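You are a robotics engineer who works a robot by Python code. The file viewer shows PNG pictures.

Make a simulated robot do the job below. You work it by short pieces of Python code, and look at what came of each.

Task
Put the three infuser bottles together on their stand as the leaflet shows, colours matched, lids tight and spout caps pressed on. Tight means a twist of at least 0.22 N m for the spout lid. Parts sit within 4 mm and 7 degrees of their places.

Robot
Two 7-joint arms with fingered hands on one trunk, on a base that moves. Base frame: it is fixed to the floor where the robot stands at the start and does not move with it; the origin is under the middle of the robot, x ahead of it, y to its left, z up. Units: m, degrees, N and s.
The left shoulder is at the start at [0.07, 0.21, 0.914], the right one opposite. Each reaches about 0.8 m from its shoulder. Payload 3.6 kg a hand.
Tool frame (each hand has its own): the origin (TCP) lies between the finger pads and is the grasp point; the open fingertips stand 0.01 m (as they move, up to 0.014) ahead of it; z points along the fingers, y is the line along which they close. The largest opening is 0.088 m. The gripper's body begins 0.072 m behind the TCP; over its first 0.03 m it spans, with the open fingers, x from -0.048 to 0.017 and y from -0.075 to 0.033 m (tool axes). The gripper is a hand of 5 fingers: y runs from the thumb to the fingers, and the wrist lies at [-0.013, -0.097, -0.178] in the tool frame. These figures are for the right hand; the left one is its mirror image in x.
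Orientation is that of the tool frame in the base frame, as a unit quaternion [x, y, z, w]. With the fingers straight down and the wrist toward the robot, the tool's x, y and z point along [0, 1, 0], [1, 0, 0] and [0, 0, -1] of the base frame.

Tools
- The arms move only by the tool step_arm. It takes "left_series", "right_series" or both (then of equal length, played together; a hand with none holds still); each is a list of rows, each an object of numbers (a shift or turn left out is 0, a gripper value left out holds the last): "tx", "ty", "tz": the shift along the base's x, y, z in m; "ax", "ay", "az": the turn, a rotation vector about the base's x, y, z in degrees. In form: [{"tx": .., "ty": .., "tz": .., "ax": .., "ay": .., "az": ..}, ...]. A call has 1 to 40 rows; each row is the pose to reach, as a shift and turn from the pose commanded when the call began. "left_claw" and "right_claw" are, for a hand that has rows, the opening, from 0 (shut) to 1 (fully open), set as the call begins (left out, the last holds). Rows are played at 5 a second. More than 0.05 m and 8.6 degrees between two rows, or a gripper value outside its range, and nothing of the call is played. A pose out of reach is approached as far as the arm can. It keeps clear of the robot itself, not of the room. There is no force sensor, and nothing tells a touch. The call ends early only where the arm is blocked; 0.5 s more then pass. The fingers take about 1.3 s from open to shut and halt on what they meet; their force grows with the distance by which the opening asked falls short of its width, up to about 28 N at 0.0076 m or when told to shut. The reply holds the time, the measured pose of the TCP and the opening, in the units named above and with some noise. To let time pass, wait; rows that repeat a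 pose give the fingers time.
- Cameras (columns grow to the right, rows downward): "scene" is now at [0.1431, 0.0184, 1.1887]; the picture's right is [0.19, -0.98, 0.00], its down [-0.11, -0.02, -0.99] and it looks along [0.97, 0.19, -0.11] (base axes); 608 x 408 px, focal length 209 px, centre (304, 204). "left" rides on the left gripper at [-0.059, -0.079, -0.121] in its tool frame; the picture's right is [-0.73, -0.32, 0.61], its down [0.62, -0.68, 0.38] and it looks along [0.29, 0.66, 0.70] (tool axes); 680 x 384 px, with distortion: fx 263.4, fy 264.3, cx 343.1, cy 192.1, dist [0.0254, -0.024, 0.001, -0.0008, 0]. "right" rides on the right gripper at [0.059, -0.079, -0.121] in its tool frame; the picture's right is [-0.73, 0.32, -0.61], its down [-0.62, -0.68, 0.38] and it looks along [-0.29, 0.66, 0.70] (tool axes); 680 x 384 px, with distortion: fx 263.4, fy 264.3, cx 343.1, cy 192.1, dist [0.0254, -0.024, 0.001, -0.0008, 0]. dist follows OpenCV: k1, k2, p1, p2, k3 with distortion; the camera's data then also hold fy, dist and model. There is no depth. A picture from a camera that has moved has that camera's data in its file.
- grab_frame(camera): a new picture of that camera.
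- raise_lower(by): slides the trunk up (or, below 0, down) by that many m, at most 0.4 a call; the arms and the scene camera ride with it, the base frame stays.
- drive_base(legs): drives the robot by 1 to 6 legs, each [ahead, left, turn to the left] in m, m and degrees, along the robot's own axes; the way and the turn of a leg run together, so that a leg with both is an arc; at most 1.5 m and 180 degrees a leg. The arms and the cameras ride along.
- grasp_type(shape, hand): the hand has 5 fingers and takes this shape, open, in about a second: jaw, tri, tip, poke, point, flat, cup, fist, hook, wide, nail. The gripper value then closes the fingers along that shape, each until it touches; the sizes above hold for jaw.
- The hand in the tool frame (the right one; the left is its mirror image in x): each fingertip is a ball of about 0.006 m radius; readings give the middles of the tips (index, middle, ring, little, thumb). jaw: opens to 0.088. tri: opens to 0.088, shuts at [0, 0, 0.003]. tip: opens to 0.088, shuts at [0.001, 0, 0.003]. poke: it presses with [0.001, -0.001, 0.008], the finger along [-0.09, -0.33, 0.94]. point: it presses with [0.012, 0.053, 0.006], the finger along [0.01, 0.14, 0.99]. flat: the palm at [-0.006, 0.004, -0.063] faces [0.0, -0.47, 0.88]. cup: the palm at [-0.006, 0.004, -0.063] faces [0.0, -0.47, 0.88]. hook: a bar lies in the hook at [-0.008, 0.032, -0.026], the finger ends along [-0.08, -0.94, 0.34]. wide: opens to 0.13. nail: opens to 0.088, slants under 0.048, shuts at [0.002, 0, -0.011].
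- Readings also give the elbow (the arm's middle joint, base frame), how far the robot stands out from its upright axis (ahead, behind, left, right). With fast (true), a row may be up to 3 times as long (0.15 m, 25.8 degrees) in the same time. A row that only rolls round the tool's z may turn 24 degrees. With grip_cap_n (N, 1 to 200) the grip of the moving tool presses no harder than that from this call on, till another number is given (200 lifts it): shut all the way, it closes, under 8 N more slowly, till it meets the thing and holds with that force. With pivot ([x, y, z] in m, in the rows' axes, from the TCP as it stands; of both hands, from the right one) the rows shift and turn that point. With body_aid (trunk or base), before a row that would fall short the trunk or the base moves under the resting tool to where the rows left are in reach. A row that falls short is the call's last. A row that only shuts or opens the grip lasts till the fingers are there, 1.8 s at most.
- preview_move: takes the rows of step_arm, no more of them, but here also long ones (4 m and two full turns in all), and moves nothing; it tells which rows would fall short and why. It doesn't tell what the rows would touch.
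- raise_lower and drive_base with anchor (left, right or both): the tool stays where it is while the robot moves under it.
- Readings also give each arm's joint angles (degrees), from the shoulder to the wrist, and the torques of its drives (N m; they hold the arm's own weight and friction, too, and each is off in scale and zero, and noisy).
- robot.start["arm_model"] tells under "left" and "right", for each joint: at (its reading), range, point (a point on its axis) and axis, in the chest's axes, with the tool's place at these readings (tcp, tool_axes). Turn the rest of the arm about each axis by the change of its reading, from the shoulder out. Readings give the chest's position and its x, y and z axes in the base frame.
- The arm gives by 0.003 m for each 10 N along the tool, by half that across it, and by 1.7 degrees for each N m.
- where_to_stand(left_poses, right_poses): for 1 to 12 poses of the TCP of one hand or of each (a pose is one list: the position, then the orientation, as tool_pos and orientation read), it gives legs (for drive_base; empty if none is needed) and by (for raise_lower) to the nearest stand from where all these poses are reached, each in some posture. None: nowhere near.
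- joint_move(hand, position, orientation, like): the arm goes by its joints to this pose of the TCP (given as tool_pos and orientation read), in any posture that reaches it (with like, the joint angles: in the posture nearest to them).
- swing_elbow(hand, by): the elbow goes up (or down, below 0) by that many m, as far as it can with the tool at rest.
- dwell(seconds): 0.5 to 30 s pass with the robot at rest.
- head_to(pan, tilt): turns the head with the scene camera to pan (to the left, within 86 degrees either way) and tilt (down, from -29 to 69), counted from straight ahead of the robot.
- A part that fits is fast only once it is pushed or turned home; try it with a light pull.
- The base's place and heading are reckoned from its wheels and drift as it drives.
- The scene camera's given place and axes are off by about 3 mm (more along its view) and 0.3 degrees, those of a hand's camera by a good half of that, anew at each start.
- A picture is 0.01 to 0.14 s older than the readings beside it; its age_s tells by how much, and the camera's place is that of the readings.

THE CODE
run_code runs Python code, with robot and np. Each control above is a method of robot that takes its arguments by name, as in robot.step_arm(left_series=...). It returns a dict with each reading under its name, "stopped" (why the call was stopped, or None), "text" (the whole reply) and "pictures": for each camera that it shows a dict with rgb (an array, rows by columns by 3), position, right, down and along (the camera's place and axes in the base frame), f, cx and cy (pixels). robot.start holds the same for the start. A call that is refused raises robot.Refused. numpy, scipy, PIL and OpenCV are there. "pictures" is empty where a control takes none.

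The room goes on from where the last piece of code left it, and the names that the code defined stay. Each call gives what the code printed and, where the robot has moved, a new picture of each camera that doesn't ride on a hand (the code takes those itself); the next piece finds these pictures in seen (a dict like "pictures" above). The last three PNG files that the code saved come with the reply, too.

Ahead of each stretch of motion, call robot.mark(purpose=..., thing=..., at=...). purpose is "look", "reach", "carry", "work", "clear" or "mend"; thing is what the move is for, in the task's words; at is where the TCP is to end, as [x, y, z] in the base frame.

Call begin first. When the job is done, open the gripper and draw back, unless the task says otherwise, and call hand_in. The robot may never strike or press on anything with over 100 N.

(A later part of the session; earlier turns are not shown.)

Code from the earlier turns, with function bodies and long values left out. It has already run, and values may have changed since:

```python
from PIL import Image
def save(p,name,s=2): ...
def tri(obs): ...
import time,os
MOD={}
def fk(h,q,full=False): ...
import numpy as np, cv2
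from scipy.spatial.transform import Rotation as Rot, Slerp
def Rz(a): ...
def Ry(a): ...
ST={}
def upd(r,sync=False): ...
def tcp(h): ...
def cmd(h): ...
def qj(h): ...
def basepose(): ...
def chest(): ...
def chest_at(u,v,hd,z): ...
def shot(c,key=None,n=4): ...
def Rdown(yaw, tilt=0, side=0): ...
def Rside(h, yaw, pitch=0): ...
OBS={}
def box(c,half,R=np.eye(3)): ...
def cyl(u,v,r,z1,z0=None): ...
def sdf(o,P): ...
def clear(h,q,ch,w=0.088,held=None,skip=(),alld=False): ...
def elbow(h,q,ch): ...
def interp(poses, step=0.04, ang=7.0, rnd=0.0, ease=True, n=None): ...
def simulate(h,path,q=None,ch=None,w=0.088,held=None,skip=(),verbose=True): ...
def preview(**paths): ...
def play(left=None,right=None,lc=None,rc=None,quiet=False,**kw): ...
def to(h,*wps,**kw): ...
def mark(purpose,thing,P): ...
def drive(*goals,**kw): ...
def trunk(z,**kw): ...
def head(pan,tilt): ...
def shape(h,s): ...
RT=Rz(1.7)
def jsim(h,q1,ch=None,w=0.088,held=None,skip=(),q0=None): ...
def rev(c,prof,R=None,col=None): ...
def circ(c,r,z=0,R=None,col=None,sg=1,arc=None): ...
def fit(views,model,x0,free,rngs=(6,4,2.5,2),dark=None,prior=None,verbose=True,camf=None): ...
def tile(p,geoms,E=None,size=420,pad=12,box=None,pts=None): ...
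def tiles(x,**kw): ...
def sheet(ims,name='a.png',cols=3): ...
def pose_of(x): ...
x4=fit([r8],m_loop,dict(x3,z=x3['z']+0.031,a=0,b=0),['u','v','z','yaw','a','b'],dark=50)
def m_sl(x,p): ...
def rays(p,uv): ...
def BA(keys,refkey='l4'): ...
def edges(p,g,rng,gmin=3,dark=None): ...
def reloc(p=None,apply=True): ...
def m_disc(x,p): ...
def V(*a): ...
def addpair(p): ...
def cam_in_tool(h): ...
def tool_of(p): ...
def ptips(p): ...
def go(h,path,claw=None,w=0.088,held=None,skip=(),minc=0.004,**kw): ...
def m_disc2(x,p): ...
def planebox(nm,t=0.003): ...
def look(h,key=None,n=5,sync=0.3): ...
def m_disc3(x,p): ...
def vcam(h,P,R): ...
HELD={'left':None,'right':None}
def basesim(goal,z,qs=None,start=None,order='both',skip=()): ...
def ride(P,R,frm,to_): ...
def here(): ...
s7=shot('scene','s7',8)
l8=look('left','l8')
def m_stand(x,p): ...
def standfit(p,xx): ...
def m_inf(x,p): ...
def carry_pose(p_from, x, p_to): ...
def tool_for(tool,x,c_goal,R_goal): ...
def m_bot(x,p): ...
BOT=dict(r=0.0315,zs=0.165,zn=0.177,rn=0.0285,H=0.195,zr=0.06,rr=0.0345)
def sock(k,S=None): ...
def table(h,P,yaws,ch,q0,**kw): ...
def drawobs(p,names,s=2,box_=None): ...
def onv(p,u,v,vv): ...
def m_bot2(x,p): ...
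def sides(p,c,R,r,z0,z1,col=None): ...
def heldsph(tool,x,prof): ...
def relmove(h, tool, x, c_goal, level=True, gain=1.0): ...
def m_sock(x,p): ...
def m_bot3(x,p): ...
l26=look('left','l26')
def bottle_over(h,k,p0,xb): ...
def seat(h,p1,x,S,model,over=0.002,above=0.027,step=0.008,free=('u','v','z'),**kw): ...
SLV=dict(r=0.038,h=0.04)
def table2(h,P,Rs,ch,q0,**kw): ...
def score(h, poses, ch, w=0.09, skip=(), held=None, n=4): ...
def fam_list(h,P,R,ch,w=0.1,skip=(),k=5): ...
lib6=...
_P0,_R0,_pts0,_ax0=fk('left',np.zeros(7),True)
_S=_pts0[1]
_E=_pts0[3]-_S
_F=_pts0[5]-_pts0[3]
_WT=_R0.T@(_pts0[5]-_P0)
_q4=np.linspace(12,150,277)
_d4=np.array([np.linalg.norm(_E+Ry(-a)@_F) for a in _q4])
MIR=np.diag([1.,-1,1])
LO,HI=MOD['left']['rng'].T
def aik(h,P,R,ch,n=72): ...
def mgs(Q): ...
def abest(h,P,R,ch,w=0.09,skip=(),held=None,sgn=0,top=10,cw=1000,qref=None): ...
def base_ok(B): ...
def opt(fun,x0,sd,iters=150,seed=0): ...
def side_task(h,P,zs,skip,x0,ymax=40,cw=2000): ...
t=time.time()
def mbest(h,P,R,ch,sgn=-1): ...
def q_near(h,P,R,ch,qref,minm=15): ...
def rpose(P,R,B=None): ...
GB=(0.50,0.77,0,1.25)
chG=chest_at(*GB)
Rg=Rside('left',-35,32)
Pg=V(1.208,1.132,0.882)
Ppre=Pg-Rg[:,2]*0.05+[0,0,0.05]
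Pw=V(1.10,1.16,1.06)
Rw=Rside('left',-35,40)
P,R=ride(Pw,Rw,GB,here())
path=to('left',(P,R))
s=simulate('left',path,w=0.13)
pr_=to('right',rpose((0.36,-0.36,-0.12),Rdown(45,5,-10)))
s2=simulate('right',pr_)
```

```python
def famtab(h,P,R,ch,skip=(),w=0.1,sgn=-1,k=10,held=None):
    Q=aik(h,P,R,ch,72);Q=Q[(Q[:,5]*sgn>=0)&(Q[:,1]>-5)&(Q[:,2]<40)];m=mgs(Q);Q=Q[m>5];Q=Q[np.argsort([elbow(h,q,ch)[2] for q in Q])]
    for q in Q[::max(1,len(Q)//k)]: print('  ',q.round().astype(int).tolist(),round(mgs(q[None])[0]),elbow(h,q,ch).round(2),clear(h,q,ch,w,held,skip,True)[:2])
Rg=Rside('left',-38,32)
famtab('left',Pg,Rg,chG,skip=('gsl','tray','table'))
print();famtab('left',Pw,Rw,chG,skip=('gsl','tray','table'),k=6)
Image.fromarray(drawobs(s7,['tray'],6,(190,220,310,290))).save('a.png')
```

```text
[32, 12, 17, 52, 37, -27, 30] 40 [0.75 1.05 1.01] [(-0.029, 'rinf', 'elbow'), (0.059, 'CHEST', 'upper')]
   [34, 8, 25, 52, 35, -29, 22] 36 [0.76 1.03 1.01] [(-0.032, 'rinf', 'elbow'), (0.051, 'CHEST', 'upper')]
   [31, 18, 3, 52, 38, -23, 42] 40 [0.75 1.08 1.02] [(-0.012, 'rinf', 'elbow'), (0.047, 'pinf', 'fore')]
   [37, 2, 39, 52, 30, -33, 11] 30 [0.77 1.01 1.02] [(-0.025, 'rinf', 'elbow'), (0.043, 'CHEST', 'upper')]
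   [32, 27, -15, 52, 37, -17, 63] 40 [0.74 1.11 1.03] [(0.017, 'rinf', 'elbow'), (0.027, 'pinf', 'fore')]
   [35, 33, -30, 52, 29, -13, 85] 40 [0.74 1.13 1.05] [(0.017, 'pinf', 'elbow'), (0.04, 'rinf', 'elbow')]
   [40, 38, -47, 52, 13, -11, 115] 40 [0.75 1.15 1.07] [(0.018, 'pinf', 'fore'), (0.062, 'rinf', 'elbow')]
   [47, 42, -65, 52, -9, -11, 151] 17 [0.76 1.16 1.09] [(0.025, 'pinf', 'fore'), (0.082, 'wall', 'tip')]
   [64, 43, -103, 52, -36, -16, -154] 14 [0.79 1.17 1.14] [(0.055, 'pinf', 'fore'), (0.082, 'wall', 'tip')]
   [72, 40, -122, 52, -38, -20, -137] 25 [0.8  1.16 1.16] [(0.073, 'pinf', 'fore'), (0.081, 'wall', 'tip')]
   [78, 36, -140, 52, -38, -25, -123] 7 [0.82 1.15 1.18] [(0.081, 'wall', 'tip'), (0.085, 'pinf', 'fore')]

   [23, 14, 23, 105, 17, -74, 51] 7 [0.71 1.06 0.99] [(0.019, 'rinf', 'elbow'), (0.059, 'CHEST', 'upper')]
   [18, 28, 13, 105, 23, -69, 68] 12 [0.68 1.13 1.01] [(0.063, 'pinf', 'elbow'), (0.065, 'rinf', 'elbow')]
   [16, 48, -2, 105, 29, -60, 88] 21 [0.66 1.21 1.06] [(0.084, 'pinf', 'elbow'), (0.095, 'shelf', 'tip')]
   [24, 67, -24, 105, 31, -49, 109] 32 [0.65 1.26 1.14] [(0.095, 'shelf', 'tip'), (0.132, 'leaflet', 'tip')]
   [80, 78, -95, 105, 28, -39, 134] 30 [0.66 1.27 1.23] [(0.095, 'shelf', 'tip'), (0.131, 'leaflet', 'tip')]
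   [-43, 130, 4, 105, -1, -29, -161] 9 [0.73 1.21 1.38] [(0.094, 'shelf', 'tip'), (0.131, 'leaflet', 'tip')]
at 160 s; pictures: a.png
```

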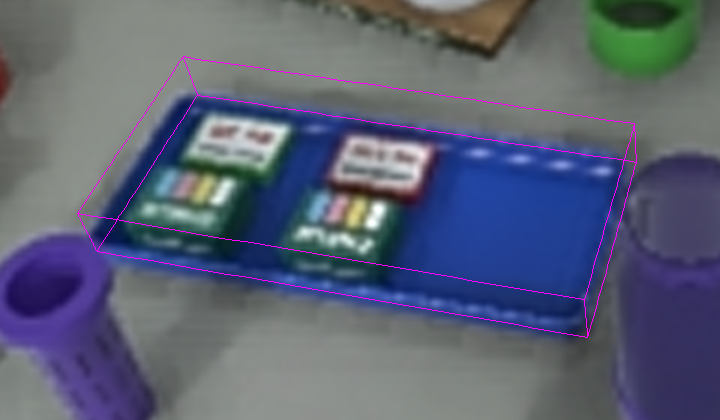

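```python
OBS['tray']=box((1.012,1.205,0.857),(0.06,0.145,0.008),Rz(16));OBS['traybox']=box((0.997,1.255,0.865),(0.05,0.085,0.014),Rz(16))
GB=(0.56,0.80,0,1.33);chG=chest_at(*GB);print(base_ok(GB))
Rg=Rside('left',-28,32)
famtab('left',Pg,Rg,chG,skip=('gsl','table'),k=8)
Pw=V(1.15,1.155,1.02);Rw=Rside('left',-28,32)
print();famtab('left',Pw,Rw,chG,skip=('gsl','table'),k=6)
```

```text
True
   [18, 6, 13, 60, 6, -14, 66] 34 [0.75 1.05 1.05] [(-0.012, 'rinf', 'elbow'), (0.025, 'tray', 'palm')]
   [19, 2, 21, 60, 16, -15, 45] 30 [0.76 1.03 1.05] [(-0.012, 'rinf', 'elbow'), (0.02, 'CHEST', 'upper')]
   [17, 13, 0, 60, -12, -14, 97] 41 [0.75 1.08 1.05] [(-0.001, 'rinf', 'elbow'), (0.025, 'tray', 'palm')]
   [23, -5, 35, 60, 28, -18, 20] 23 [0.77 1.   1.06] [(-0.004, 'rinf', 'elbow'), (0.005, 'CHEST', 'upper')]
   [19, 23, -18, 60, -28, -18, 132] 32 [0.75 1.12 1.07] [(0.025, 'tray', 'palm'), (0.029, 'rinf', 'elbow')]
   [22, 30, -33, 60, -33, -22, 151] 17 [0.76 1.15 1.09] [(0.025, 'tray', 'palm'), (0.035, 'pinf', 'elbow')]
   [48, 41, -92, 60, -29, -36, -165] 6 [0.82 1.19 1.16] [(0.026, 'tray', 'palm'), (0.038, 'traybox', 'wrist')]
   [58, 39, -112, 60, -25, -39, -153] 15 [0.84 1.18 1.19] [(0.026, 'tray', 'palm'), (0.039, 'traybox', 'wrist')]
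   [66, 36, -129, 60, -20, -42, -143] 18 [0.86 1.17 1.21] [(0.027, 'tray', 'palm'), (0.039, 'traybox', 'wrist')]

   [9, 2, 23, 101, 11, -46, 56] 30 [0.7  1.03 1.03] [(0.02, 'rinf', 'elbow'), (0.021, 'CHEST', 'upper')]
   [6, 9, 16, 101, 9, -44, 67] 37 [0.69 1.07 1.03] [(0.027, 'rinf', 'elbow'), (0.042, 'CHEST', 'upper')]
   [4, 16, 10, 101, 7, -43, 79] 38 [0.68 1.1  1.04] [(0.044, 'rinf', 'elbow'), (0.063, 'CHEST', 'upper')]
   [3, 28, 1, 101, 4, -42, 96] 39 [0.68 1.15 1.06] [(0.066, 'pinf', 'fore'), (0.079, 'rinf', 'elbow')]
   [4, 39, -10, 101, 0, -42, 114] 39 [0.68 1.2  1.09] [(0.073, 'pinf', 'fore'), (0.084, 'shelf', 'tip')]
   [9, 50, -23, 101, -4, -42, 131] 33 [0.69 1.24 1.13] [(0.084, 'shelf', 'tip'), (0.09, 'pinf', 'fore')]
   [19, 59, -41, 101, -7, -43, 149] 19 [0.71 1.26 1.17] [(0.083, 'shelf', 'tip'), (0.109, 'pinf', 'fore')]
   [39, 66, -69, 101, -10, -45, 165] 5 [0.73 1.28 1.22] [(0.083, 'shelf', 'tip'), (0.118, 'leaflet', 'tip')]
at 160 s; pictures: none, as the robot has not moved
```

```python
GB=(0.56,0.80,0,1.355);chG=chest_at(*GB)
Rg=Rside('left',-45,32)
famtab('left',Pg,Rg,chG,skip=('gsl','table','tray','traybox'),k=7)
Pw=V(1.15,1.17,1.0);Rw=Rg
print();famtab('left',Pw,Rw,chG,skip=('gsl','table'),k=6)
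qW=q_near('left',Pw,Rw,chG,V(10,35,-10,90,40,-35,70),25);print(qW.round())
simulate('left',interp([(Pw,Rw),(Pg+[-0.02,0.02,0.05],Rg),(Pg,Rg)],step=0.02),q=qW,ch=chG,w=0.1,skip=('gsl','table'))
B1=np.r_[basepose(),1.355];P,R=ride(Pw,Rw,GB,B1);print(P)
jsim('left',qW,ch=chest_at(*B1))
basesim(GB[:3],GB[3],{'left':qW,'right':s2['q']},start=B1)
```

```text
[26, 10, 21, 41, 75, -24, -17] 29 [0.79 1.07 1.1 ] [(0.034, 'rinf', 'elbow'), (0.05, 'CHEST', 'upper')]
   [27, 7, 30, 41, 68, -28, -20] 29 [0.79 1.06 1.1 ] [(0.032, 'rinf', 'elbow'), (0.044, 'CHEST', 'upper')]
   [29, 4, 39, 41, 62, -31, -23] 29 [0.8  1.05 1.1 ] [(0.034, 'rinf', 'elbow'), (0.039, 'CHEST', 'upper')]
   [25, 24, -17, 41, 118, -11, -23] 29 [0.78 1.12 1.11] [(0.04, 'pinf', 'fore'), (0.067, 'rinf', 'elbow')]
   [33, 33, -53, 41, -131, -9, -102] 27 [0.79 1.16 1.14] [(0.047, 'pinf', 'fore'), (0.077, 'wall', 'tip')]
   [41, 36, -77, 41, -98, -15, -116] 29 [0.81 1.17 1.16] [(0.062, 'pinf', 'fore'), (0.077, 'wall', 'tip')]
   [49, 36, -100, 41, -80, -22, -115] 29 [0.83 1.17 1.18] [(0.076, 'pinf', 'fore'), (0.077, 'wall', 'tip')]
   [57, 34, -124, 41, -65, -29, -110] 23 [0.85 1.16 1.2 ] [(0.076, 'wall', 'tip'), (0.088, 'pinf', 'fore')]

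   [12, 8, 29, 85, 44, -48, 21] 33 [0.72 1.07 1.07] [(0.041, 'CHEST', 'upper'), (0.044, 'rinf', 'elbow')]
   [9, 14, 23, 85, 46, -43, 28] 38 [0.7  1.09 1.07] [(0.058, 'CHEST', 'upper'), (0.058, 'pinf', 'fore')]
   [5, 26, 9, 85, 48, -32, 44] 49 [0.68 1.15 1.09] [(0.057, 'pinf', 'fore'), (0.092, 'CHEST', 'upper')]
   [5, 40, -6, 85, 44, -22, 64] 59 [0.68 1.2  1.12] [(0.072, 'pinf', 'fore'), (0.104, 'tinf', 'fore')]
   [10, 52, -25, 85, 23, -14, 102] 56 [0.69 1.25 1.17] [(0.09, 'pinf', 'fore'), (0.115, 'tinf', 'fore')]
   [25, 63, -53, 85, -20, -14, 161] 9 [0.72 1.27 1.22] [(0.101, 'pinf', 'fore'), (0.117, 'shelf', 'tip')]
   [77, 63, -126, 85, -48, -29, -142] 21 [0.78 1.27 1.3 ] [(0.103, 'pinf', 'wrist'), (0.116, 'shelf', 'tip')]
[  5.  43. -10.  85.  41. -20.  71.]
left n 8 ikerr 0.0000 jmargin (49, 4, 7) clear [(0.021, 'traybox', 'wrist', 7), (0.032, 'tray', 'wrist', 7), (0.042, 'pinf', 'fore', 5), (0.078, 'wall', 'tip', 7)] q [34.0, 34.0, -56.0, 41.0, 56.0, 9.0, 74.0]
[0.99613041 1.0359702  1.        ]
jsim dev 0.162 zmin 1.001 [(0.044, 'board', 'tip', np.float64(0.79)), (0.056, 'rinf', 'wrist', np.float64(1.0)), (0.056, 'shelf', 'tip', np.float64(0.83)), (0.069, 'leaflet', 'tip', np.float64(0.83))]
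base move: [(0.056, 'left', 'rinf', 'wrist', 0.0), (0.076, 'left', 'pinf', 'fore', 0.87), (0.095, 'left', 'gsl', 'tip', 0.87), (0.098, 'left', 'traybox', 'tip', 0.53), (0.105, 'left', 'tinf', 'fore', 1.0)]
at 160 s; pictures: none, as the robot has not moved
```

```python
mark('reach','green sleeve',Pg)
Pw=V(1.12,1.22,1.09)
qW=q_near('left',Pw,Rw,chG,V(10,55,-15,105,45,-40,75),25);print(qW.round())
trunk(1.355)
pr_=to('right',rpose((0.36,-0.36,-0.12),Rdown(45,5,-10)))
P,R=ride(Pw,Rw,GB,here());print(P);jsim('left',qW)
pl_=to('left',(P,R));s=simulate('left',pl_,w=0.13);simulate('right',pr_)
play(left=pl_,right=pr_)
shape('left','wide');print(elbow('left',qj('left'),chest()))
basesim(GB[:3],GB[3])
```

```text
[ -4.  58.   1.  97.  52. -25.  75.]
chest z 1.3531
[0.96630802 1.08607633 1.0881    ]
jsim dev 0.123 zmin 1.088 [(0.086, 'board', 'tip', np.float64(0.62)), (0.101, 'shelf', 'tip', np.float64(0.83)), (0.115, 'leaflet', 'tip', np.float64(0.83)), (0.136, 'pinf', 'palm', np.float64(1.0))]
left n 12 ikerr 0.0000 jmargin (0, 7, 10) clear [(0.137, 'shelf', 'tip', 9), (0.138, 'rinf', 'tip', 10), (0.139, 'pinf', 'palm', 11), (0.147, 'board', 'tip', 1)] q [42.0, 82.0, -70.0, 99.0, -16.0, -13.0, 171.0]
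right n 8 ikerr 0.0000 jmargin (13, 6, 7) clear [(0.113, 'pbot', 'tip', 0), (0.134, 'CHEST', 'cam', 1), (0.144, 'tbot', 'tip', 0), (0.178, 'board', 'tip', 0)] q [125.0, 110.0, -107.0, 131.0, 100.0, -68.0, -26.0]
left at [0.9639 1.087  1.087 ] err mm [-2.4  1.  -1.1] deg [0.1 0.4 0.3] w 0.0707 q [48.0, 83.0, -77.0, 99.0, -18.0, -14.0, 174.0]
right at [0.7711 0.3126 1.2307] err mm [-0.7  0.6 -1.7] deg [-0.2  0.  -0.3] w 0.0744 q [124.0, 111.0, -105.0, 132.0, 100.0, -68.0, -25.0]
[0.53141599 1.18251488 1.31311322]
base move: [(0.13, 'left', 'shelf', 'tip', 0.87), (0.136, 'left', 'rinf', 'tip', 0.0), (0.139, 'left', 'pinf', 'palm', 0.07), (0.148, 'right', 'board', 'tip', 1.0), (0.155, 'left', 'till', 'elbow', 1.0)]
at 166 s; pictures: scene
```

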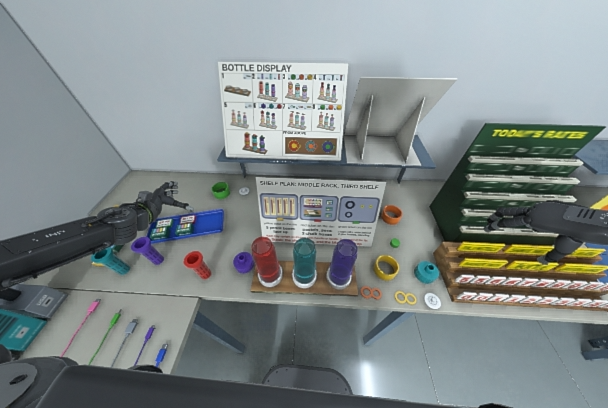

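```python
print(elbow('left',qW,chest()))
upd(robot.swing_elbow(hand='left',by=-0.13));print(qj('left'),elbow('left',qj('left'),chest()))
if basesim(GB[:3],GB[3])>0.03:
    drive(GB[:3]);head(15,50);reloc();print(here())
    l30=look('left','l30');save(l30,'left.png',1)
    xgs=fit([l30],m_sl,dict(SLV,u=1.208,v=1.132,z=0.85,col='green'),['u','v'],dark=30)
    path=to('left',(V(xgs['u'],xgs['v'],0.882)+[-0.02,0.02,0.055],Rg),step=0.03)
    simulate('left',path+interp([path[-1],(V(xgs['u'],xgs['v'],0.882),Rg)],step=0.02),w=0.1,skip=('gsl','table'))
```

```text
[0.4951075  1.14047226 1.18621722]
[ -6.   57.1   1.7  99.3  49.5 -26.   77.5] [0.49064488 1.14020278 1.1862766 ]
base move: [(0.127, 'left', 'till', 'elbow', 1.0), (0.13, 'left', 'shelf', 'tip', 0.87), (0.137, 'left', 'rinf', 'tip', 0.0), (0.14, 'left', 'pinf', 'palm', 0.07), (0.147, 'right', 'board', 'tip', 1.0)]
base [0.565 0.81  0.597]
drift [-0.002  -0.0005 -0.0176] n 237 med 0.04
[0.56290377 0.80946524 0.57909122 1.3548    ]
{'u': 1.2076, 'v': 1.1307} sd [0.0002, 0.0002] n [85] med px 0.21
left n 13 ikerr 0.0000 jmargin (51, 4, 12) clear [(0.021, 'traybox', 'wrist', 12), (0.032, 'tray', 'flange', 12), (0.038, 'pinf', 'fore', 9), (0.078, 'wall', 'tip', 12)] q [32.0, 32.0, -50.0, 43.0, 53.0, 7.0, 72.0]
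at 171 s; pictures: scene, left.png
```

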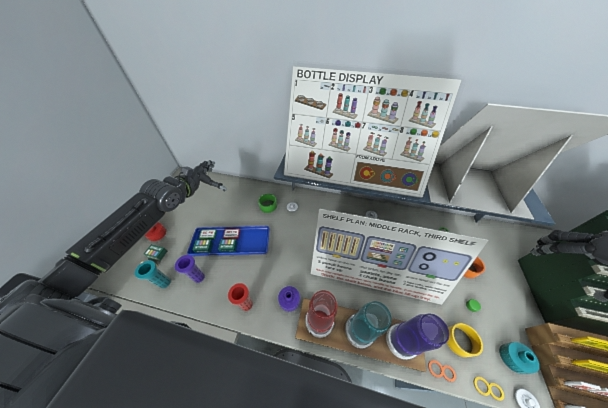

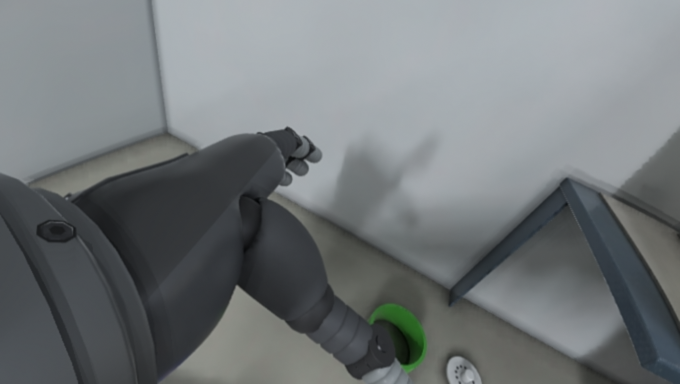

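```python
go('left',path,claw=0.8,w=0.105,skip=('table',))
l31=look('left','l31');s13=shot('scene','s13')
xgs=fit([l31],m_sl,dict(xgs),['u','v'],dark=30)
print(elbow('left',qj('left'),chest()),clear('left',qj('left'),chest(),0.1,alld=True)[:4],ST['left_fingertips'])
print('bracket',tri([(l30,452,302),(l26,735/2,357/2),(l8,1303/2,3/2)]),onv(l30,565,182,1.005))
sheet([l31['rgb']])
```

```text
left n 8 ikerr 0.0000 jmargin (56, 6, 0) clear [(0.036, 'gsl', 'tip', 7), (0.044, 'pinf', 'fore', 7), (0.067, 'traybox', 'palm', 7), (0.076, 'tray', 'palm', 7)] q [18.0, 36.0, -24.0, 66.0, 45.0, -9.0, 66.0]
left at [1.1878 1.1527 0.9357] err mm [ 0.2  2.1 -1.3] deg [-0.1  0.1  0.1] w 0.1039 q [17.0, 36.0, -22.0, 67.0, 45.0, -10.0, 65.0]
{'u': 1.2058, 'v': 1.1324} sd [0.0002, 0.0001] n [144] med px 0.44
[0.72996596 1.18616087 1.11797854] [(0.034, 'gsl', 'tip'), (0.043, 'pinf', 'fore'), (0.067, 'traybox', 'palm'), (0.077, 'tray', 'palm')] [[-0.0054, 0.0584, -0.0031], [0.0095, 0.0583, -0.0014], [0.0231, 0.0589, -0.0047], [0.0361, 0.055, -0.0209], [-0.0005, -0.0579, -0.0031]]
bracket (array([1.32656955, 1.0533386 , 0.85597912]), [0.0025813177567419123, 0.0016556213534405424, 0.004210497123548261]) [1.46319136 1.005      1.06188464]
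at 173 s; pictures: scene, a.png
```

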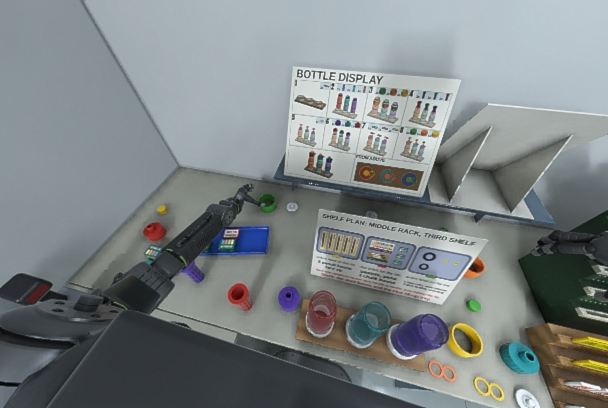

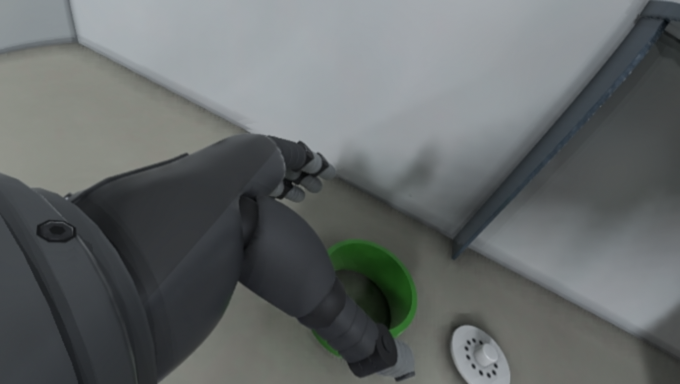

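```python
OBS['post1']=box((1.335,1.045,0.97),(0.012,0.012,0.12),RT);OBS['post2']=box((1.352,0.28,0.97),(0.012,0.012,0.12),RT)
def m_sl2(x,p):
    c,R=pose_of(x);col=x['col'];G=[rev(c,[(x['r'],0),(x['r'],x['h'])],R,col)]
    if x.get('inner',1):G+=[circ(c,x['ri'],x['h'],R,col,-1,55),circ(c,x['ri'],0,R,col,-1,-55)]
    return G
Pg=V(1.2065,1.132,0.8825)
go('left',to('left',(Pg+[-0.004,0.004,0.025],Rg),(Pg,Rg),step=0.018,rnd=0.4),w=0.104,skip=('gsl','table'))
play(left=[cmd('left')],lc=0,grip_cap_n=12);print(ST['left_fingertips'])
del OBS['gsl'];mark('carry','green sleeve',(0.834,0.587,0.968))
hb=np.array([[0.01,0,0.006,0.04]])
go('left',to('left',(Pg+[0,0,0.04],Rg),(V(1.15,1.15,1.0),Rg),(V(1.10,1.16,1.12),Rg),rnd=0.7),w=0.078,held=hb,skip=('table',))
l32=look('left','l32');P,R=l32['tool']
xs=fit([l32],m_sl2,dict(SLV,u=P[0],v=P[1],z=P[2]-0.0325,a=0,b=0,ri=0.034,col='green'),['u','v','z','a','b','ri'],rngs=(8,5,3,2),dark=30)
sheet(tiles(xs,size=600))
```

```text
left n 5 ikerr 0.0000 jmargin (52, 4, 4) clear [(0.021, 'traybox', 'wrist', 4), (0.033, 'tray', 'flange', 4), (0.039, 'pinf', 'fore', 1), (0.078, 'wall', 'tip', 4)] q [32.0, 33.0, -50.0, 44.0, 55.0, 7.0, 70.0]
left at [1.2062 1.1331 0.8831] err mm [-0.3  1.1  0.6] deg [ 0.   0.1 -0.1] w 0.1039 q [31.0, 33.0, -49.0, 45.0, 55.0, 6.0, 70.0]
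left at [1.2063 1.1335 0.8829] err mm [-0.2  1.5  0.4] deg [ 0.   0.1 -0.1] w 0.0704 q [31.0, 33.0, -49.0, 45.0, 55.0, 6.0, 70.0]
[[-0.0054, 0.0405, 0.003], [0.0094, 0.0405, 0.0032], [0.0229, 0.0383, -0.0005], [0.0363, 0.0363, -0.0116], [-0.0003, -0.0426, 0.0028]]
left n 8 ikerr 0.0000 jmargin (36, 6, 7) clear [(0.041, 'pinf', 'fore', 0), (0.041, 'traybox', 'wrist', 0), (0.051, 'tray', 'palm', 0), (0.073, 'shelf', 'held', 5)] q [-5.0, 40.0, 12.0, 114.0, 39.0, -45.0, 74.0]
left at [1.0998 1.1609 1.1201] err mm [-0.2  0.9  0.1] deg [-0.   0.2  0.3] w 0.0709 q [-6.0, 43.0, 10.0, 114.0, 38.0, -44.0, 78.0]
{'u': 1.1024, 'v': 1.1598, 'z': 1.0861, 'a': -0.5253, 'b': -0.7397, 'ri': 0.035} sd [0.0002, 0.0001, 0.0002, 0.1623, 0.427, 0.0002] n [250] med px 0.12
at 179 s; pictures: scene, a.png
```

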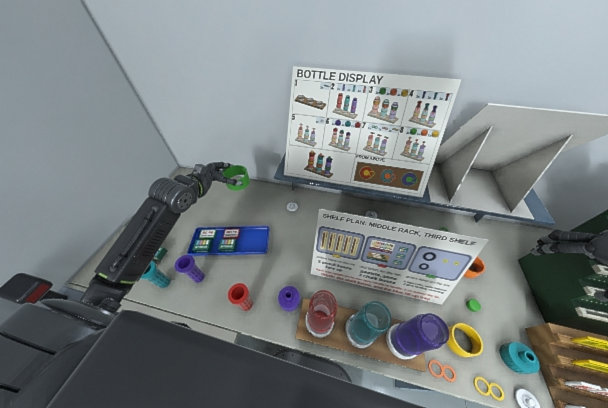

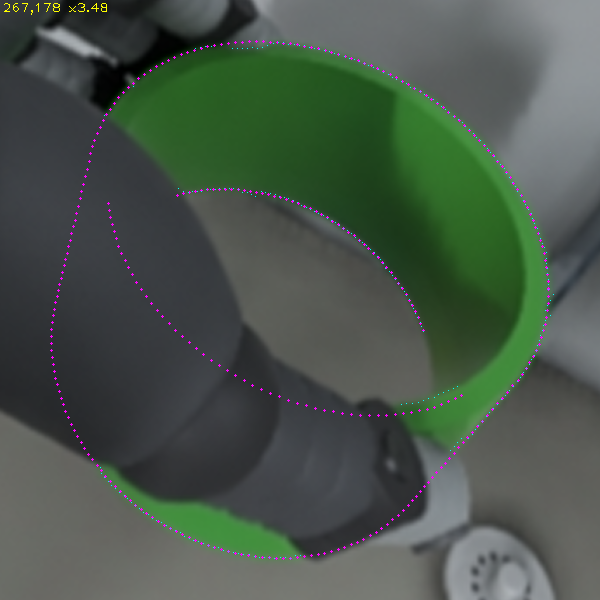

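```python
def ringsph(tool,x,r=0.038,zs=(0.006,0.034)):
    c,Rs=pose_of(x);P,R=tool;return np.array([list(R.T@(c+Rs@V((r-0.005)*np.cos(t),(r-0.005)*np.sin(t),z)-P))+[0.006] for z in zs for t in np.linspace(0,6.28,16,endpoint=False)])
HELD['left']=ringsph(l32['tool'],xs)
PB=(0.214,0.31,0)
if basesim(PB,1.355)>0.012:
    drive(PB);head(15,45);reloc();print(here())
    p=look('left');xs=carry_pose(l32['tool'],xs,p['tool'])
    S=sock(-1);Pe,Re=tool_for(p['tool'],xs,S+[0,0,0.197+0.014],Rz(xs['yaw']+8))
    go('left',to('left',(Pe+[0,0,0.008],Re),(Pe,Re),step=0.03),w=0.078,held=HELD['left'])
    l33=look('left','l33');s14=shot('scene','s14')
    xs=fit([l33],m_sl2,carry_pose(p['tool'],xs,l33['tool']),['u','v','z','a','b'],rngs=(4,3,2),dark=30)
    xb=fit([l33],m_bot2,dict(BOT,u=S[0],v=S[1],z=S[2],a=0,b=0,col='purple'),['u','v','a','b'],rngs=(4,3,2),dark=30)
    sheet([tile(l33,xs['_g'][0]+xb['_g'][0],xb['_E'][0],size=700)])
```

```text
base move: [(0.025, 'left', 'rbot', 'held', 0.67), (0.026, 'left', 'tbot', 'held', 0.8), (0.046, 'left', 'pbot', 'held', 1.0), (0.06, 'left', 'shelf', 'held', 0.13), (0.066, 'left', 'board', 'held', 0.47)]
base [ 0.204  0.31  -0.021]
drift [ 0.0071  0.0015 -0.1615] n 206 med 0.05
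[ 0.21030296  0.31274723 -0.18242403  1.3529    ]
left n 5 ikerr 0.0000 jmargin (25, 6, 3) clear [(0.014, 'pbot', 'held', 4), (0.024, 'tbot', 'held', 0), (0.078, 'rbot', 'fing', 0), (0.085, 'CHEST', 'upper', 4)] q [15.0, 25.0, -5.0, 106.0, 10.0, -55.0, 88.0]
left at [0.8306 0.5883 1.114 ] err mm [-1.   0.2  1.6] deg [ 0.2 -0.1 -0.1] w 0.0709 q [14.0, 25.0, -4.0, 107.0, 10.0, -56.0, 87.0]
{'u': 0.8342, 'v': 0.5872, 'z': 1.0796, 'a': -1.7252, 'b': -1.835} sd [0.0001, 0.0001, 0.0002, 0.178, 0.1783] n [254] med px 0.18
{'u': 0.8366, 'v': 0.5925, 'a': 1.0753, 'b': -0.8728} sd [0.0005, 0.0005, 0.1997, 0.163] n [161] med px 0.38
at 186 s; pictures: scene, a.png
```

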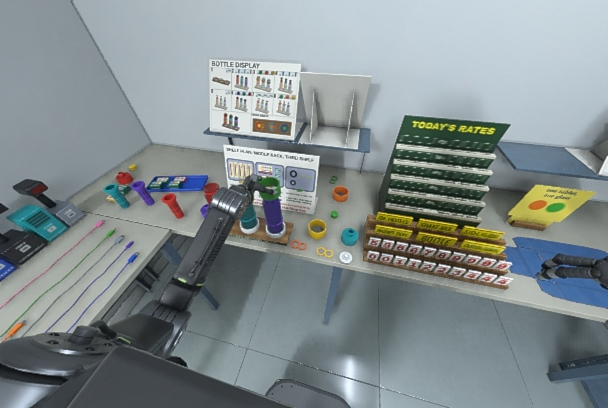

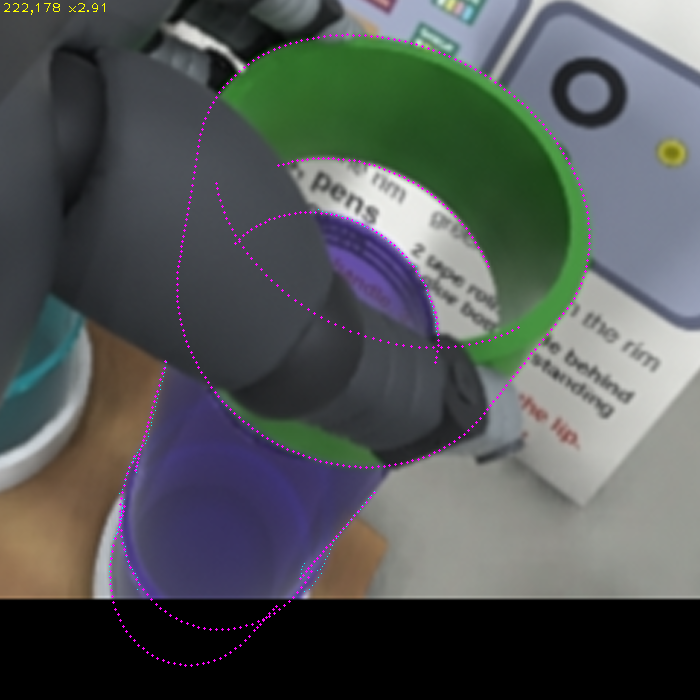

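```python
xb=fit([l33],m_bot2,dict(BOT,u=S[0],v=S[1],z=S[2],a=0,b=0,col='purple'),['u','v'],rngs=(4,3,2),dark=30)
xs['a']*=0.6;xs['b']*=0.6
B_=pose_of(xb)[0]
Pn,Rn=relmove('left',l33['tool'],xs,B_+[0,0,0.0705])
play(left=to('left',(Pn+[0,0,0.132],Rn),step=0.01)+interp([(Pn+[0,0,0.132],Rn),(Pn+[0,0,0.055],Rn)],step=0.012));print(ST['left_joint torques'])
l34=look('left','l34',sync=0);s15=shot('scene','s15')
x2=fit([l34],m_sl2,dict(carry_pose(l33['tool'],xs,l34['tool']),inner=0),['u','v','z'],rngs=(4,3,2),dark=30)
def m_rim(x,p):
    c,R=pose_of(x);return [circ(c,x['rn'],x['H'],R,x['col'],1,-85)]
xb2=fit([l34],m_rim,xb,['u','v'],rngs=(5,3,2),dark=30)
sheet([tile(l34,x2['_g'][0]+xb2['_g'][0],size=600),tile(s15,x2['_g'][0],size=600,pad=25)])
```

```text
{'u': 0.834, 'v': 0.5897} sd [0.0001, 0.0001] n [158] med px 0.47
left at [0.8298 0.5906 1.0272] err mm [-2.1  0.5  1. ] deg [ 0.  -0.3 -0.1] w 0.0709 q [10.0, 22.0, -6.0, 96.0, 6.0, -42.0, 86.0]
[6.28, 2.62, 2.65, 5.31, -0.12, 0.85, -0.01]
{'u': 0.8329, 'v': 0.589, 'z': 0.992} sd [0.0002, 0.0001, 0.0005] n [92] med px 0.18
{'u': 0.8323, 'v': 0.5883} sd [0.0001, 0.0001] n [94] med px 0.08
at 188 s; pictures: scene, a.png
```

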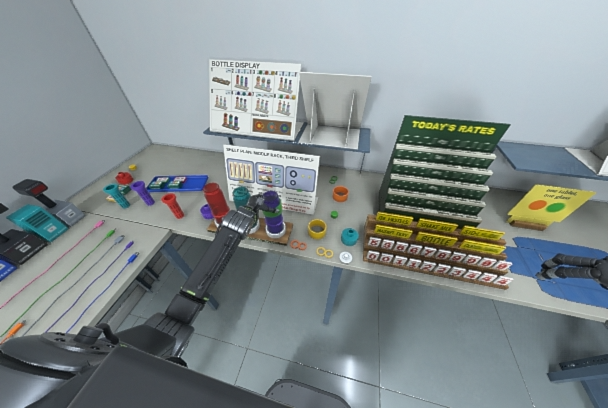

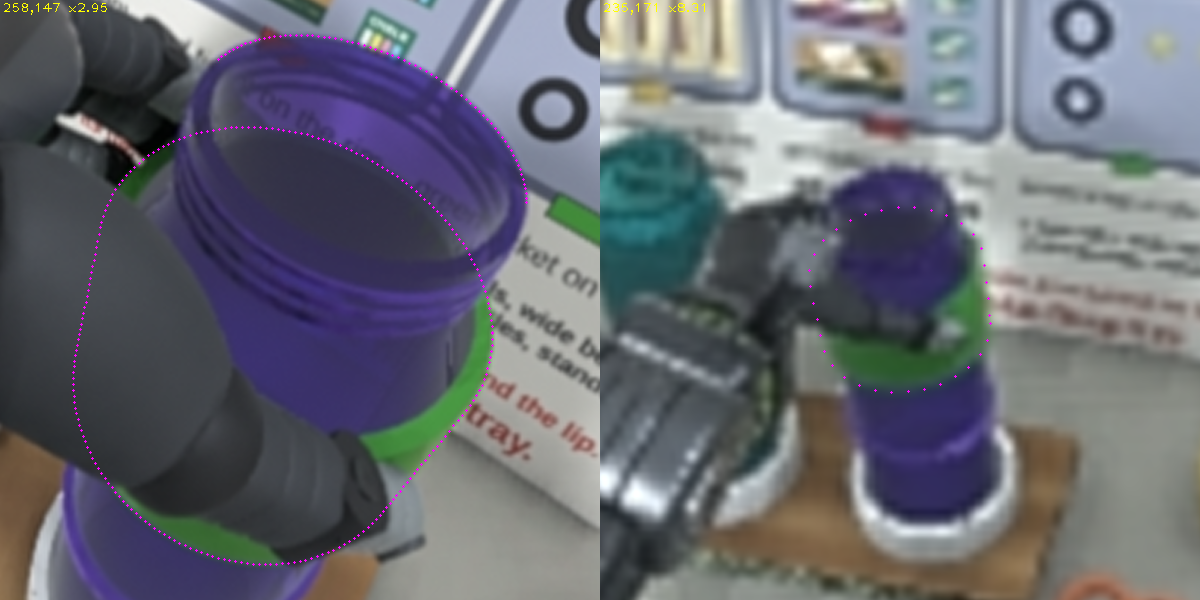

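```python
P,R=cmd('left');dz=x2['z']-0.9375
play(left=to('left',(P+[0.001,-0.0005,-dz+0.005],R),step=0.014));print(ST['left_joint torques'])
play(left=[(P+[0.001,-0.0005,-dz],R),(P+[0.001,-0.0005,-dz-0.004],R)]);print(ST['left_joint torques'])
l35=look('left','l35',sync=0)
x3=fit([l35],m_sl2,dict(carry_pose(l34['tool'],x2,l35['tool']),inner=0),['u','v','z'],rngs=(4,3,2),dark=30)
sheet([tile(l35,x3['_g'][0],size=500,pad=40)])
```

```text
left at [0.8307 0.5889 0.9782] err mm [-2.2 -0.7  1.5] deg [ 0.  -0.3 -0.1] w 0.0709 q [9.0, 20.0, -7.0, 88.0, 3.0, -33.0, 87.0]
[7.32, 2.73, 2.12, 5.23, -0.12, 0.91, -0.02]
left at [0.8317 0.589  0.9724] err mm [-1.2 -0.7  4.7] deg [ 0.  -0.6 -0.1] w 0.0708 q [9.0, 19.0, -7.0, 86.0, 3.0, -31.0, 87.0]
[2.64, 1.15, -0.42, 1.84, 0.05, -1.17, -0.3]
{'u': 0.8346, 'v': 0.589, 'z': 0.9428} sd [0.0005, 0.0001, 0.0009] n [76] med px 0.17
at 190 s; pictures: scene, a.png
```

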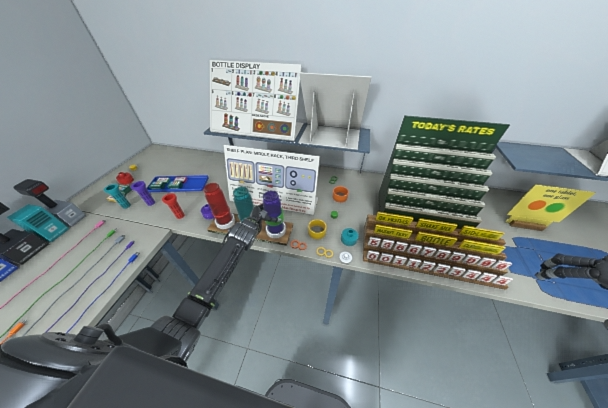

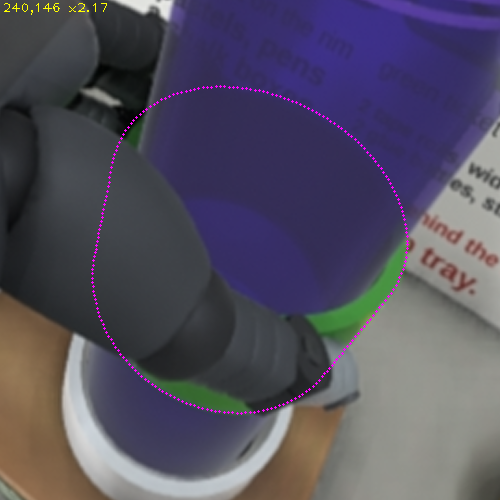

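```python
P,R=cmd('left');P=P+[-0.001,0,0.0035]
play(left=[(P,R)],quiet=True);play(left=[(P,R)],lc=0.76);HELD['left']=None
OBS['psl']=cyl(0.834,0.588,0.038,0.98,0.935)
mark('clear','green sleeve',(0.79,0.52,1.11))
path=to('left',(P+[-0.003,0.001,0.13],R),(V(0.815,0.50,1.115),Rside('left',-45,32)),rnd=0.5)
go('left',path,w=0.1,skip=('pbot','psl'))
l36=look('left','l36');s16=shot('scene','s16')
x4=fit([l36,s16],m_sl,dict(SLV,u=0.834,v=0.588,z=0.938,col='green'),['u','v','z'],dark=30)
sheet([tile(s16,x4['_g'][1],size=500,pad=25),tile(l36,x4['_g'][0],size=500,pad=40)])
xy=dict(SLV,u=0.8825,v=0.4225,z=0.85,col='yellow')
for B in ((0.21,0.313,0,1.355),(0.21,0.313,0,1.26),(0.28,0.313,0,1.355)):
    print(B,[mbest('left',V(0.8825,0.4225,0.882),Rside('left',y,32),chest_at(*B)) for y in(-40,-50)])
```

```text
left at [0.8321 0.5882 0.9715] err mm [ 0.2 -1.4  0.3] deg [ 0.  -0.3 -0.1] w 0.0971 q [9.0, 19.0, -7.0, 87.0, 3.0, -32.0, 87.0]
left n 7 ikerr 0.0000 jmargin (25, 6, 6) clear [(-0.005, 'tbot', 'fing', 1), (0.068, 'CHEST', 'upper', 6), (0.074, 'sockteal', 'tip', 0), (0.077, 'sockpurple', 'tip', 0)] q [14.0, 20.0, -11.0, 111.0, 7.0, -56.0, 87.0]
Traceback (most recent call last):
  File "code80", line 7, in <module>
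    go('left',path,w=0.1,skip=('pbot','psl'))
    ~~^^^^^^^^^^^^^^^^^^^^^^^^^^^^^^^^^^^^^^^
Exception: path not clear
at 192 s; pictures: scene
```

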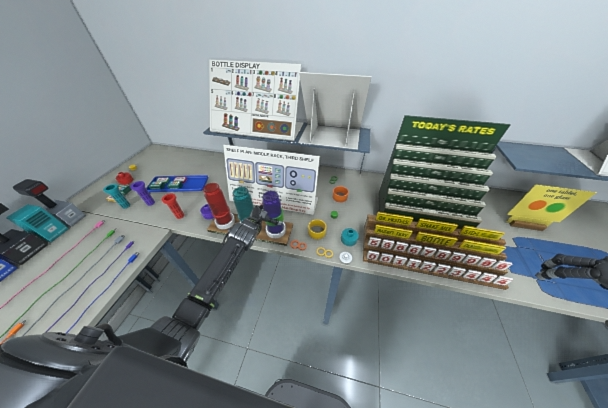

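```python
path=to('left',(P+[-0.002,-0.004,0.012],R),(P+[-0.003,-0.005,0.13],R),(V(0.815,0.50,1.115),Rside('left',-45,32)),rnd=0.4,step=0.035)
go('left',path,claw=0.66,w=0.086,skip=('pbot','psl'),minc=0.0)
l36=look('left','l36');s16=shot('scene','s16')
x4=fit([l36,s16],m_sl,dict(SLV,u=0.834,v=0.588,z=0.938,col='green'),['u','v','z'],dark=30)
sheet([tile(s16,x4['_g'][1],size=500,pad=25),tile(l36,x4['_g'][0],size=500,pad=40)])
xy=dict(SLV,u=0.8825,v=0.4225,z=0.85,col='yellow')
for B in ((0.21,0.313,0,1.355),(0.21,0.313,0,1.26),(0.28,0.313,0,1.355)):
    print(B,[mbest('left',V(0.8825,0.4225,0.882),Rside('left',y,32),chest_at(*B)) for y in(-40,-50)])
```

```text
left n 8 ikerr 0.0000 jmargin (25, 6, 7) clear [(0.003, 'tbot', 'fing', 0), (0.067, 'CHEST', 'upper', 7), (0.071, 'sockteal', 'tip', 0), (0.072, 'sockpurple', 'tip', 0)] q [14.0, 20.0, -11.0, 111.0, 7.0, -56.0, 87.0]
left at [0.8134 0.4999 1.1177] err mm [-1.6 -0.1  2.7] deg [ 0.1 -0.2  0.4] w 0.0832 q [13.0, 20.0, -11.0, 113.0, 6.0, -58.0, 87.0]
{'u': 0.8371, 'v': 0.5905, 'z': 0.937} sd [0.001, 0.0006, 0.0028] n [50, 26] med px 0.14
(0.21, 0.313, 0, 1.355) [(17, [60, 10, -129, 44, -13, -41, -151]), (22, [59, 13, -125, 42, -32, -32, -143])]
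(0.21, 0.313, 0, 1.26) [(40, [25, 12, -33, 72, -23, -36, 122]), (45, [28, 17, -36, 71, -7, -28, 110])]
(0.28, 0.313, 0, 1.355) [(26, [13, 9, -29, 68, -47, -26, 140]), (40, [14, 12, -28, 67, -30, -15, 121])]
at 194 s; pictures: scene, a.png
```

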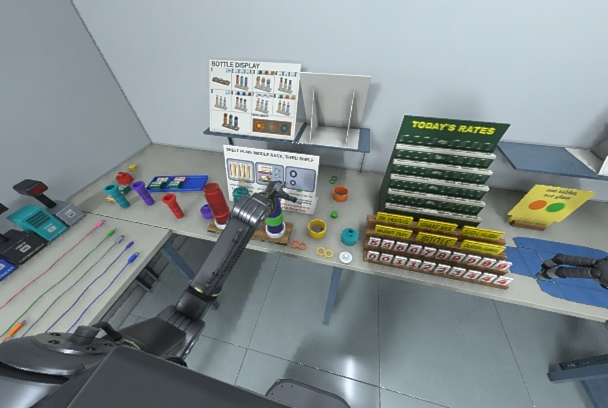

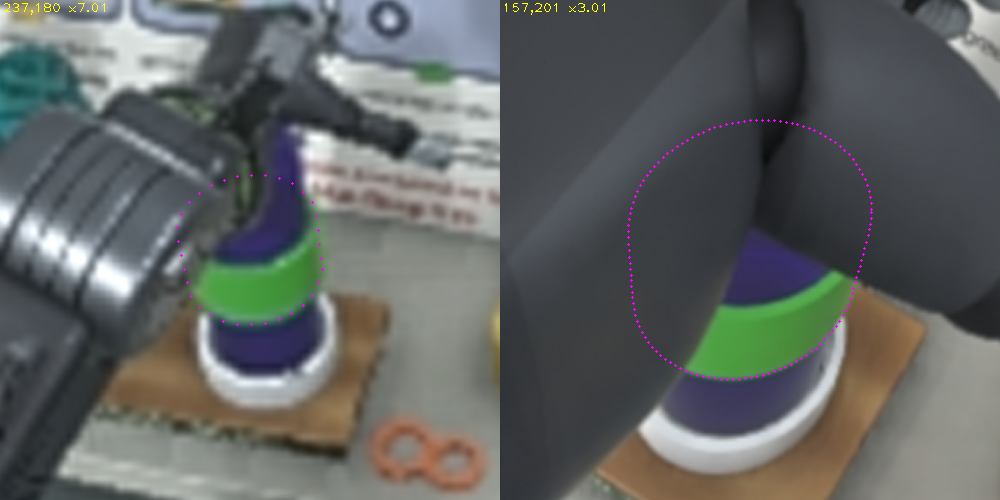

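```python
Rg=Rside('left',-27,32);Pg=V(1.124,0.357,0.8825)
OB=(0.47,0.14,0,1.353);chO=chest_at(*OB)
print(mbest('left',Pg,Rg,chO))
mark('reach','orange sleeve',Pg)
a=basesim((0.33,0.15,0),1.353);b=basesim(OB[:3],1.353,start=(0.33,0.15,0,1.353))
P0,R0=ride(*cmd('left'),here(),OB)
path=interp([(P0,R0),(Pg+[-0.035,0.005,0.10],Rg),(Pg+[-0.012,0.005,0.055],Rg)],rnd=0.6);s=simulate('left',path+interp([path[-1],(Pg,Rg)],step=0.02),ch=chO,w=0.1,skip=('osl','table'))
if min(a,b,s['clear'])>0.015 and s['err']<1e-3:
    drive((0.33,0.15,0),OB[:3]);head(30,45);reloc();print(here())
    go('left',to('left',(Pg+[-0.035,0.005,0.10],Rg),(Pg+[-0.012,0.005,0.055],Rg),rnd=0.6),claw=0.78,w=0.1)
    l37=look('left','l37');xo=fit([l37],m_sl,dict(SLV,u=1.124,v=0.357,z=0.85,col='orange'),['u','v'],dark=30)
    sheet([l37['rgb']])
```

```text
(22, [20, 8, -18, 56, -52, -25, 145])
base move: [(0.028, 'left', 'pbot', 'tip', 0.0), (0.101, 'left', 'tbot', 'fing', 0.0), (0.112, 'left', 'board', 'tip', 0.93), (0.112, 'left', 'psl', 'tip', 0.0), (0.149, 'left', 'rib1b', 'fing', 0.73)]
base move: [(0.047, 'left', 'board', 'fing', 0.93), (0.05, 'left', 'easel', 'tip', 1.0), (0.052, 'left', 'shelf', 'tip', 1.0), (0.139, 'left', 'rib1b', 'fing', 0.33), (0.157, 'left', 'pbot', 'palm', 0.0)]
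left n 10 ikerr 0.0000 jmargin (17, 2, 9) clear [(-0.007, 'CHEST', 'upper', 9), (0.021, 'gcap', 'palm', 9), (0.025, 'foot', 'fing', 9), (0.029, 'board', 'palm', 3)] q [19.0, -6.0, 10.0, 56.0, -53.0, -13.0, 117.0]
at 194 s; pictures: none, as the robot has not moved
```

```python
OB=(0.475,0.075,0,1.353);chO=chest_at(*OB)
print(mbest('left',Pg,Rg,chO))
a=basesim((0.33,0.12,0),1.353);b=basesim(OB[:3],1.353,start=(0.33,0.12,0,1.353))
P0,R0=ride(*cmd('left'),here(),OB)
wp=[(Pg+[-0.04,-0.02,0.11],Rg),(Pg+[-0.012,0.003,0.055],Rg)]
path=interp([(P0,R0)]+wp,rnd=0.6);s=simulate('left',path+interp([path[-1],(Pg,Rg)],step=0.02),ch=chO,w=0.1,skip=('osl','table'))
if min(a,b,s['clear'])>0.012 and s['err']<1e-3:
    drive((0.33,0.12,0),OB[:3]);head(30,45);reloc();print(here())
    go('left',to('left',*wp,rnd=0.6),claw=0.78,w=0.1)
    l37=look('left','l37');xo=fit([l37],m_sl,dict(SLV,u=1.124,v=0.357,z=0.85,col='orange'),['u','v'],dark=30)
    sheet([l37['rgb']])
```

```text
(34, [18, 10, -7, 56, -43, -16, 130])
base move: [(0.028, 'left', 'pbot', 'tip', 0.0), (0.101, 'left', 'tbot', 'fing', 0.0), (0.112, 'left', 'psl', 'tip', 0.0), (0.126, 'left', 'board', 'tip', 0.8), (0.164, 'left', 'rib1b', 'fing', 0.73)]
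base move: [(0.048, 'left', 'easel', 'tip', 1.0), (0.049, 'left', 'shelf', 'tip', 1.0), (0.083, 'left', 'rates', 'tip', 1.0), (0.102, 'left', 'board', 'fing', 0.53), (0.18, 'left', 'rib1b', 'fing', 0.07)]
left n 11 ikerr 0.0000 jmargin (26, 2, 10) clear [(0.02, 'CHEST', 'upper', 10), (0.021, 'gcap', 'palm', 10), (0.025, 'foot', 'fing', 10), (0.035, 'tlid', 'wrist', 10)] q [18.0, 3.0, 7.0, 56.0, -32.0, -11.0, 104.0]
base [0.484 0.073 0.218]
drift [-0.003   0.0023 -0.1086] n 224 med 0.05
[0.47944352 0.07586066 0.10892914 1.3517    ]
left n 7 ikerr 0.0000 jmargin (25, 6, 0) clear [(0.028, 'osl', 'tip', 6), (0.036, 'CHEST', 'upper', 6), (0.038, 'shelf', 'tip', 0), (0.039, 'easel', 'tip', 0)] q [12.0, 9.0, -1.0, 76.0, -19.0, -26.0, 101.0]
left at [1.1136 0.3629 0.9359] err mm [ 1.6  2.9 -1.6] deg [ 0.  -0.2 -0.3] w 0.1012 q [12.0, 11.0, -3.0, 75.0, -20.0, -26.0, 104.0]
{'u': 1.1223, 'v': 0.3578} sd [0.0001, 0.0001] n [165] med px 0.86
at 201 s; pictures: scene, a.png
```

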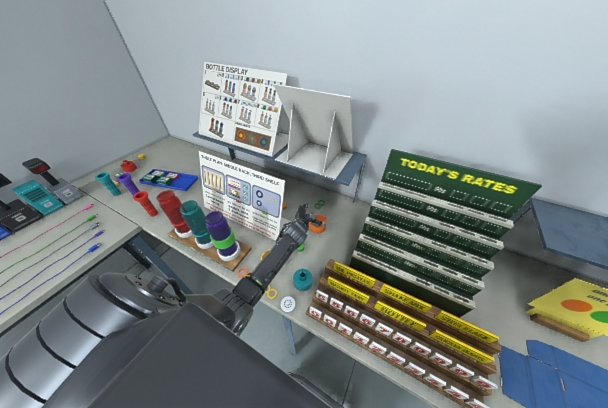

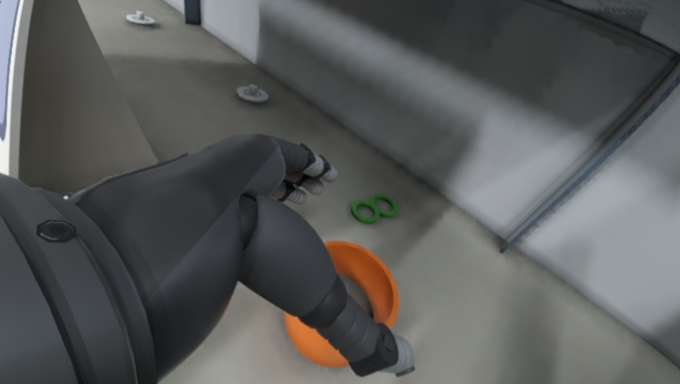

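```python
xo=fit([l37],m_sl,xo,['u','v','r','h'],dark=30);SLV.update(r=0.0378)
def take_sleeve(xo,Rg,skip,name,goal):
    Pg=V(xo['u'],xo['v'],0.8825)
    go('left',to('left',(Pg+[-0.004,0.002,0.025],Rg),(Pg,Rg),step=0.018,rnd=0.4),w=0.102,skip=(skip,'table'))
    play(left=[cmd('left')],lc=0,grip_cap_n=12);print(ST['left_fingertips'])
    del OBS[skip];mark('carry',name,goal);return Pg
Pg=take_sleeve(xo,Rg,'osl','orange sleeve',(0.828,0.702,0.972))
hb=np.array([[0.01,0,0.006,0.04]])
go('left',to('left',(Pg+[0,0,0.04],Rg),(V(1.07,0.33,1.0),Rg),(V(1.03,0.33,1.125),Rside('left',-22,32)),rnd=0.7),w=0.078,held=hb,skip=('table',))
l38=look('left','l38');P,R=l38['tool']
xs=fit([l38],m_sl2,dict(SLV,u=P[0],v=P[1],z=P[2]-0.0325,a=0,b=0,ri=0.035,col='orange'),['u','v','z','a','b'],rngs=(8,5,3,2),dark=30)
HELD['left']=ringsph(l38['tool'],xs)
TB=(0.19,0.40,0)
a=basesim((0.28,0.14,0),1.353);b=basesim(TB,1.353,start=(0.28,0.14,0,1.353))
print([mbest('left',V(0.828,0.702,z),Rside('left',-24,32),chest_at(*TB,1.353)) for z in (1.11,0.97)])
sheet(tiles(xs,size=400))
```

```text
{'u': 1.1218, 'v': 0.3568, 'r': 0.037, 'h': 0.0402} sd [0.0002, 0.0001, 0.0002, 0.0006] n [161] med px 0.08
left n 5 ikerr 0.0000 jmargin (27, 2, 4) clear [(0.019, 'gcap', 'palm', 4), (0.022, 'CHEST', 'upper', 4), (0.025, 'foot', 'fing', 4), (0.034, 'tlid', 'wrist', 4)] q [17.0, 4.0, 5.0, 58.0, -33.0, -13.0, 108.0]
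left at [1.1222 0.3568 0.8818] err mm [ 0.3 -0.  -0.7] deg [ 0.  -0.2 -0.3] w 0.1012 q [17.0, 3.0, 6.0, 58.0, -33.0, -12.0, 106.0]
left at [1.122 0.357 0.882] err mm [ 0.2  0.3 -0.5] deg [ 0.2 -0.1 -0.1] w 0.0727 q [17.0, 3.0, 6.0, 58.0, -33.0, -12.0, 106.0]
[[-0.0055, 0.04, 0.0021], [0.0101, 0.0393, 0.0026], [0.0229, 0.0363, 0.0003], [0.0355, 0.0328, -0.0103], [-0.0017, -0.0441, 0.0024]]
left n 8 ikerr 0.0000 jmargin (12, 6, 7) clear [(0.028, 'CHEST', 'upper', 0), (0.038, 'gcap', 'palm', 0), (0.042, 'foot', 'fing', 0), (0.049, 'board', 'palm', 1)] q [5.0, 10.0, -4.0, 124.0, -16.0, -69.0, 95.0]
left at [1.029  0.3287 1.1252] err mm [-1.  -1.3  0.2] deg [0.1 0.2 0.1] w 0.0724 q [5.0, 12.0, -5.0, 124.0, -16.0, -70.0, 97.0]
{'u': 1.0302, 'v': 0.3281, 'z': 1.0926, 'a': -1.3008, 'b': -0.8781} sd [0.0001, 0.0001, 0.0001, 0.156, 0.1833] n [287] med px 0.12
base move: [(0.074, 'left', 'board', 'fing', 0.0), (0.091, 'left', 'shelf', 'held', 0.0), (0.092, 'left', 'easel', 'held', 0.0), (0.109, 'left', 'pbot', 'fing', 1.0), (0.152, 'left', 'rib1b', 'fing', 0.33)]
base move: [(0.031, 'left', 'pbot', 'held', 0.6), (0.045, 'left', 'tbot', 'held', 1.0), (0.112, 'left', 'rbot', 'tip', 1.0), (0.115, 'left', 'psl', 'held', 0.53), (0.179, 'left', 'board', 'held', 0.0)]
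[(24, [17, 11, 3, 102, -7, -57, 87]), (45, [13, 19, -11, 81, -20, -35, 116])]
at 207 s; pictures: scene, a.png
```

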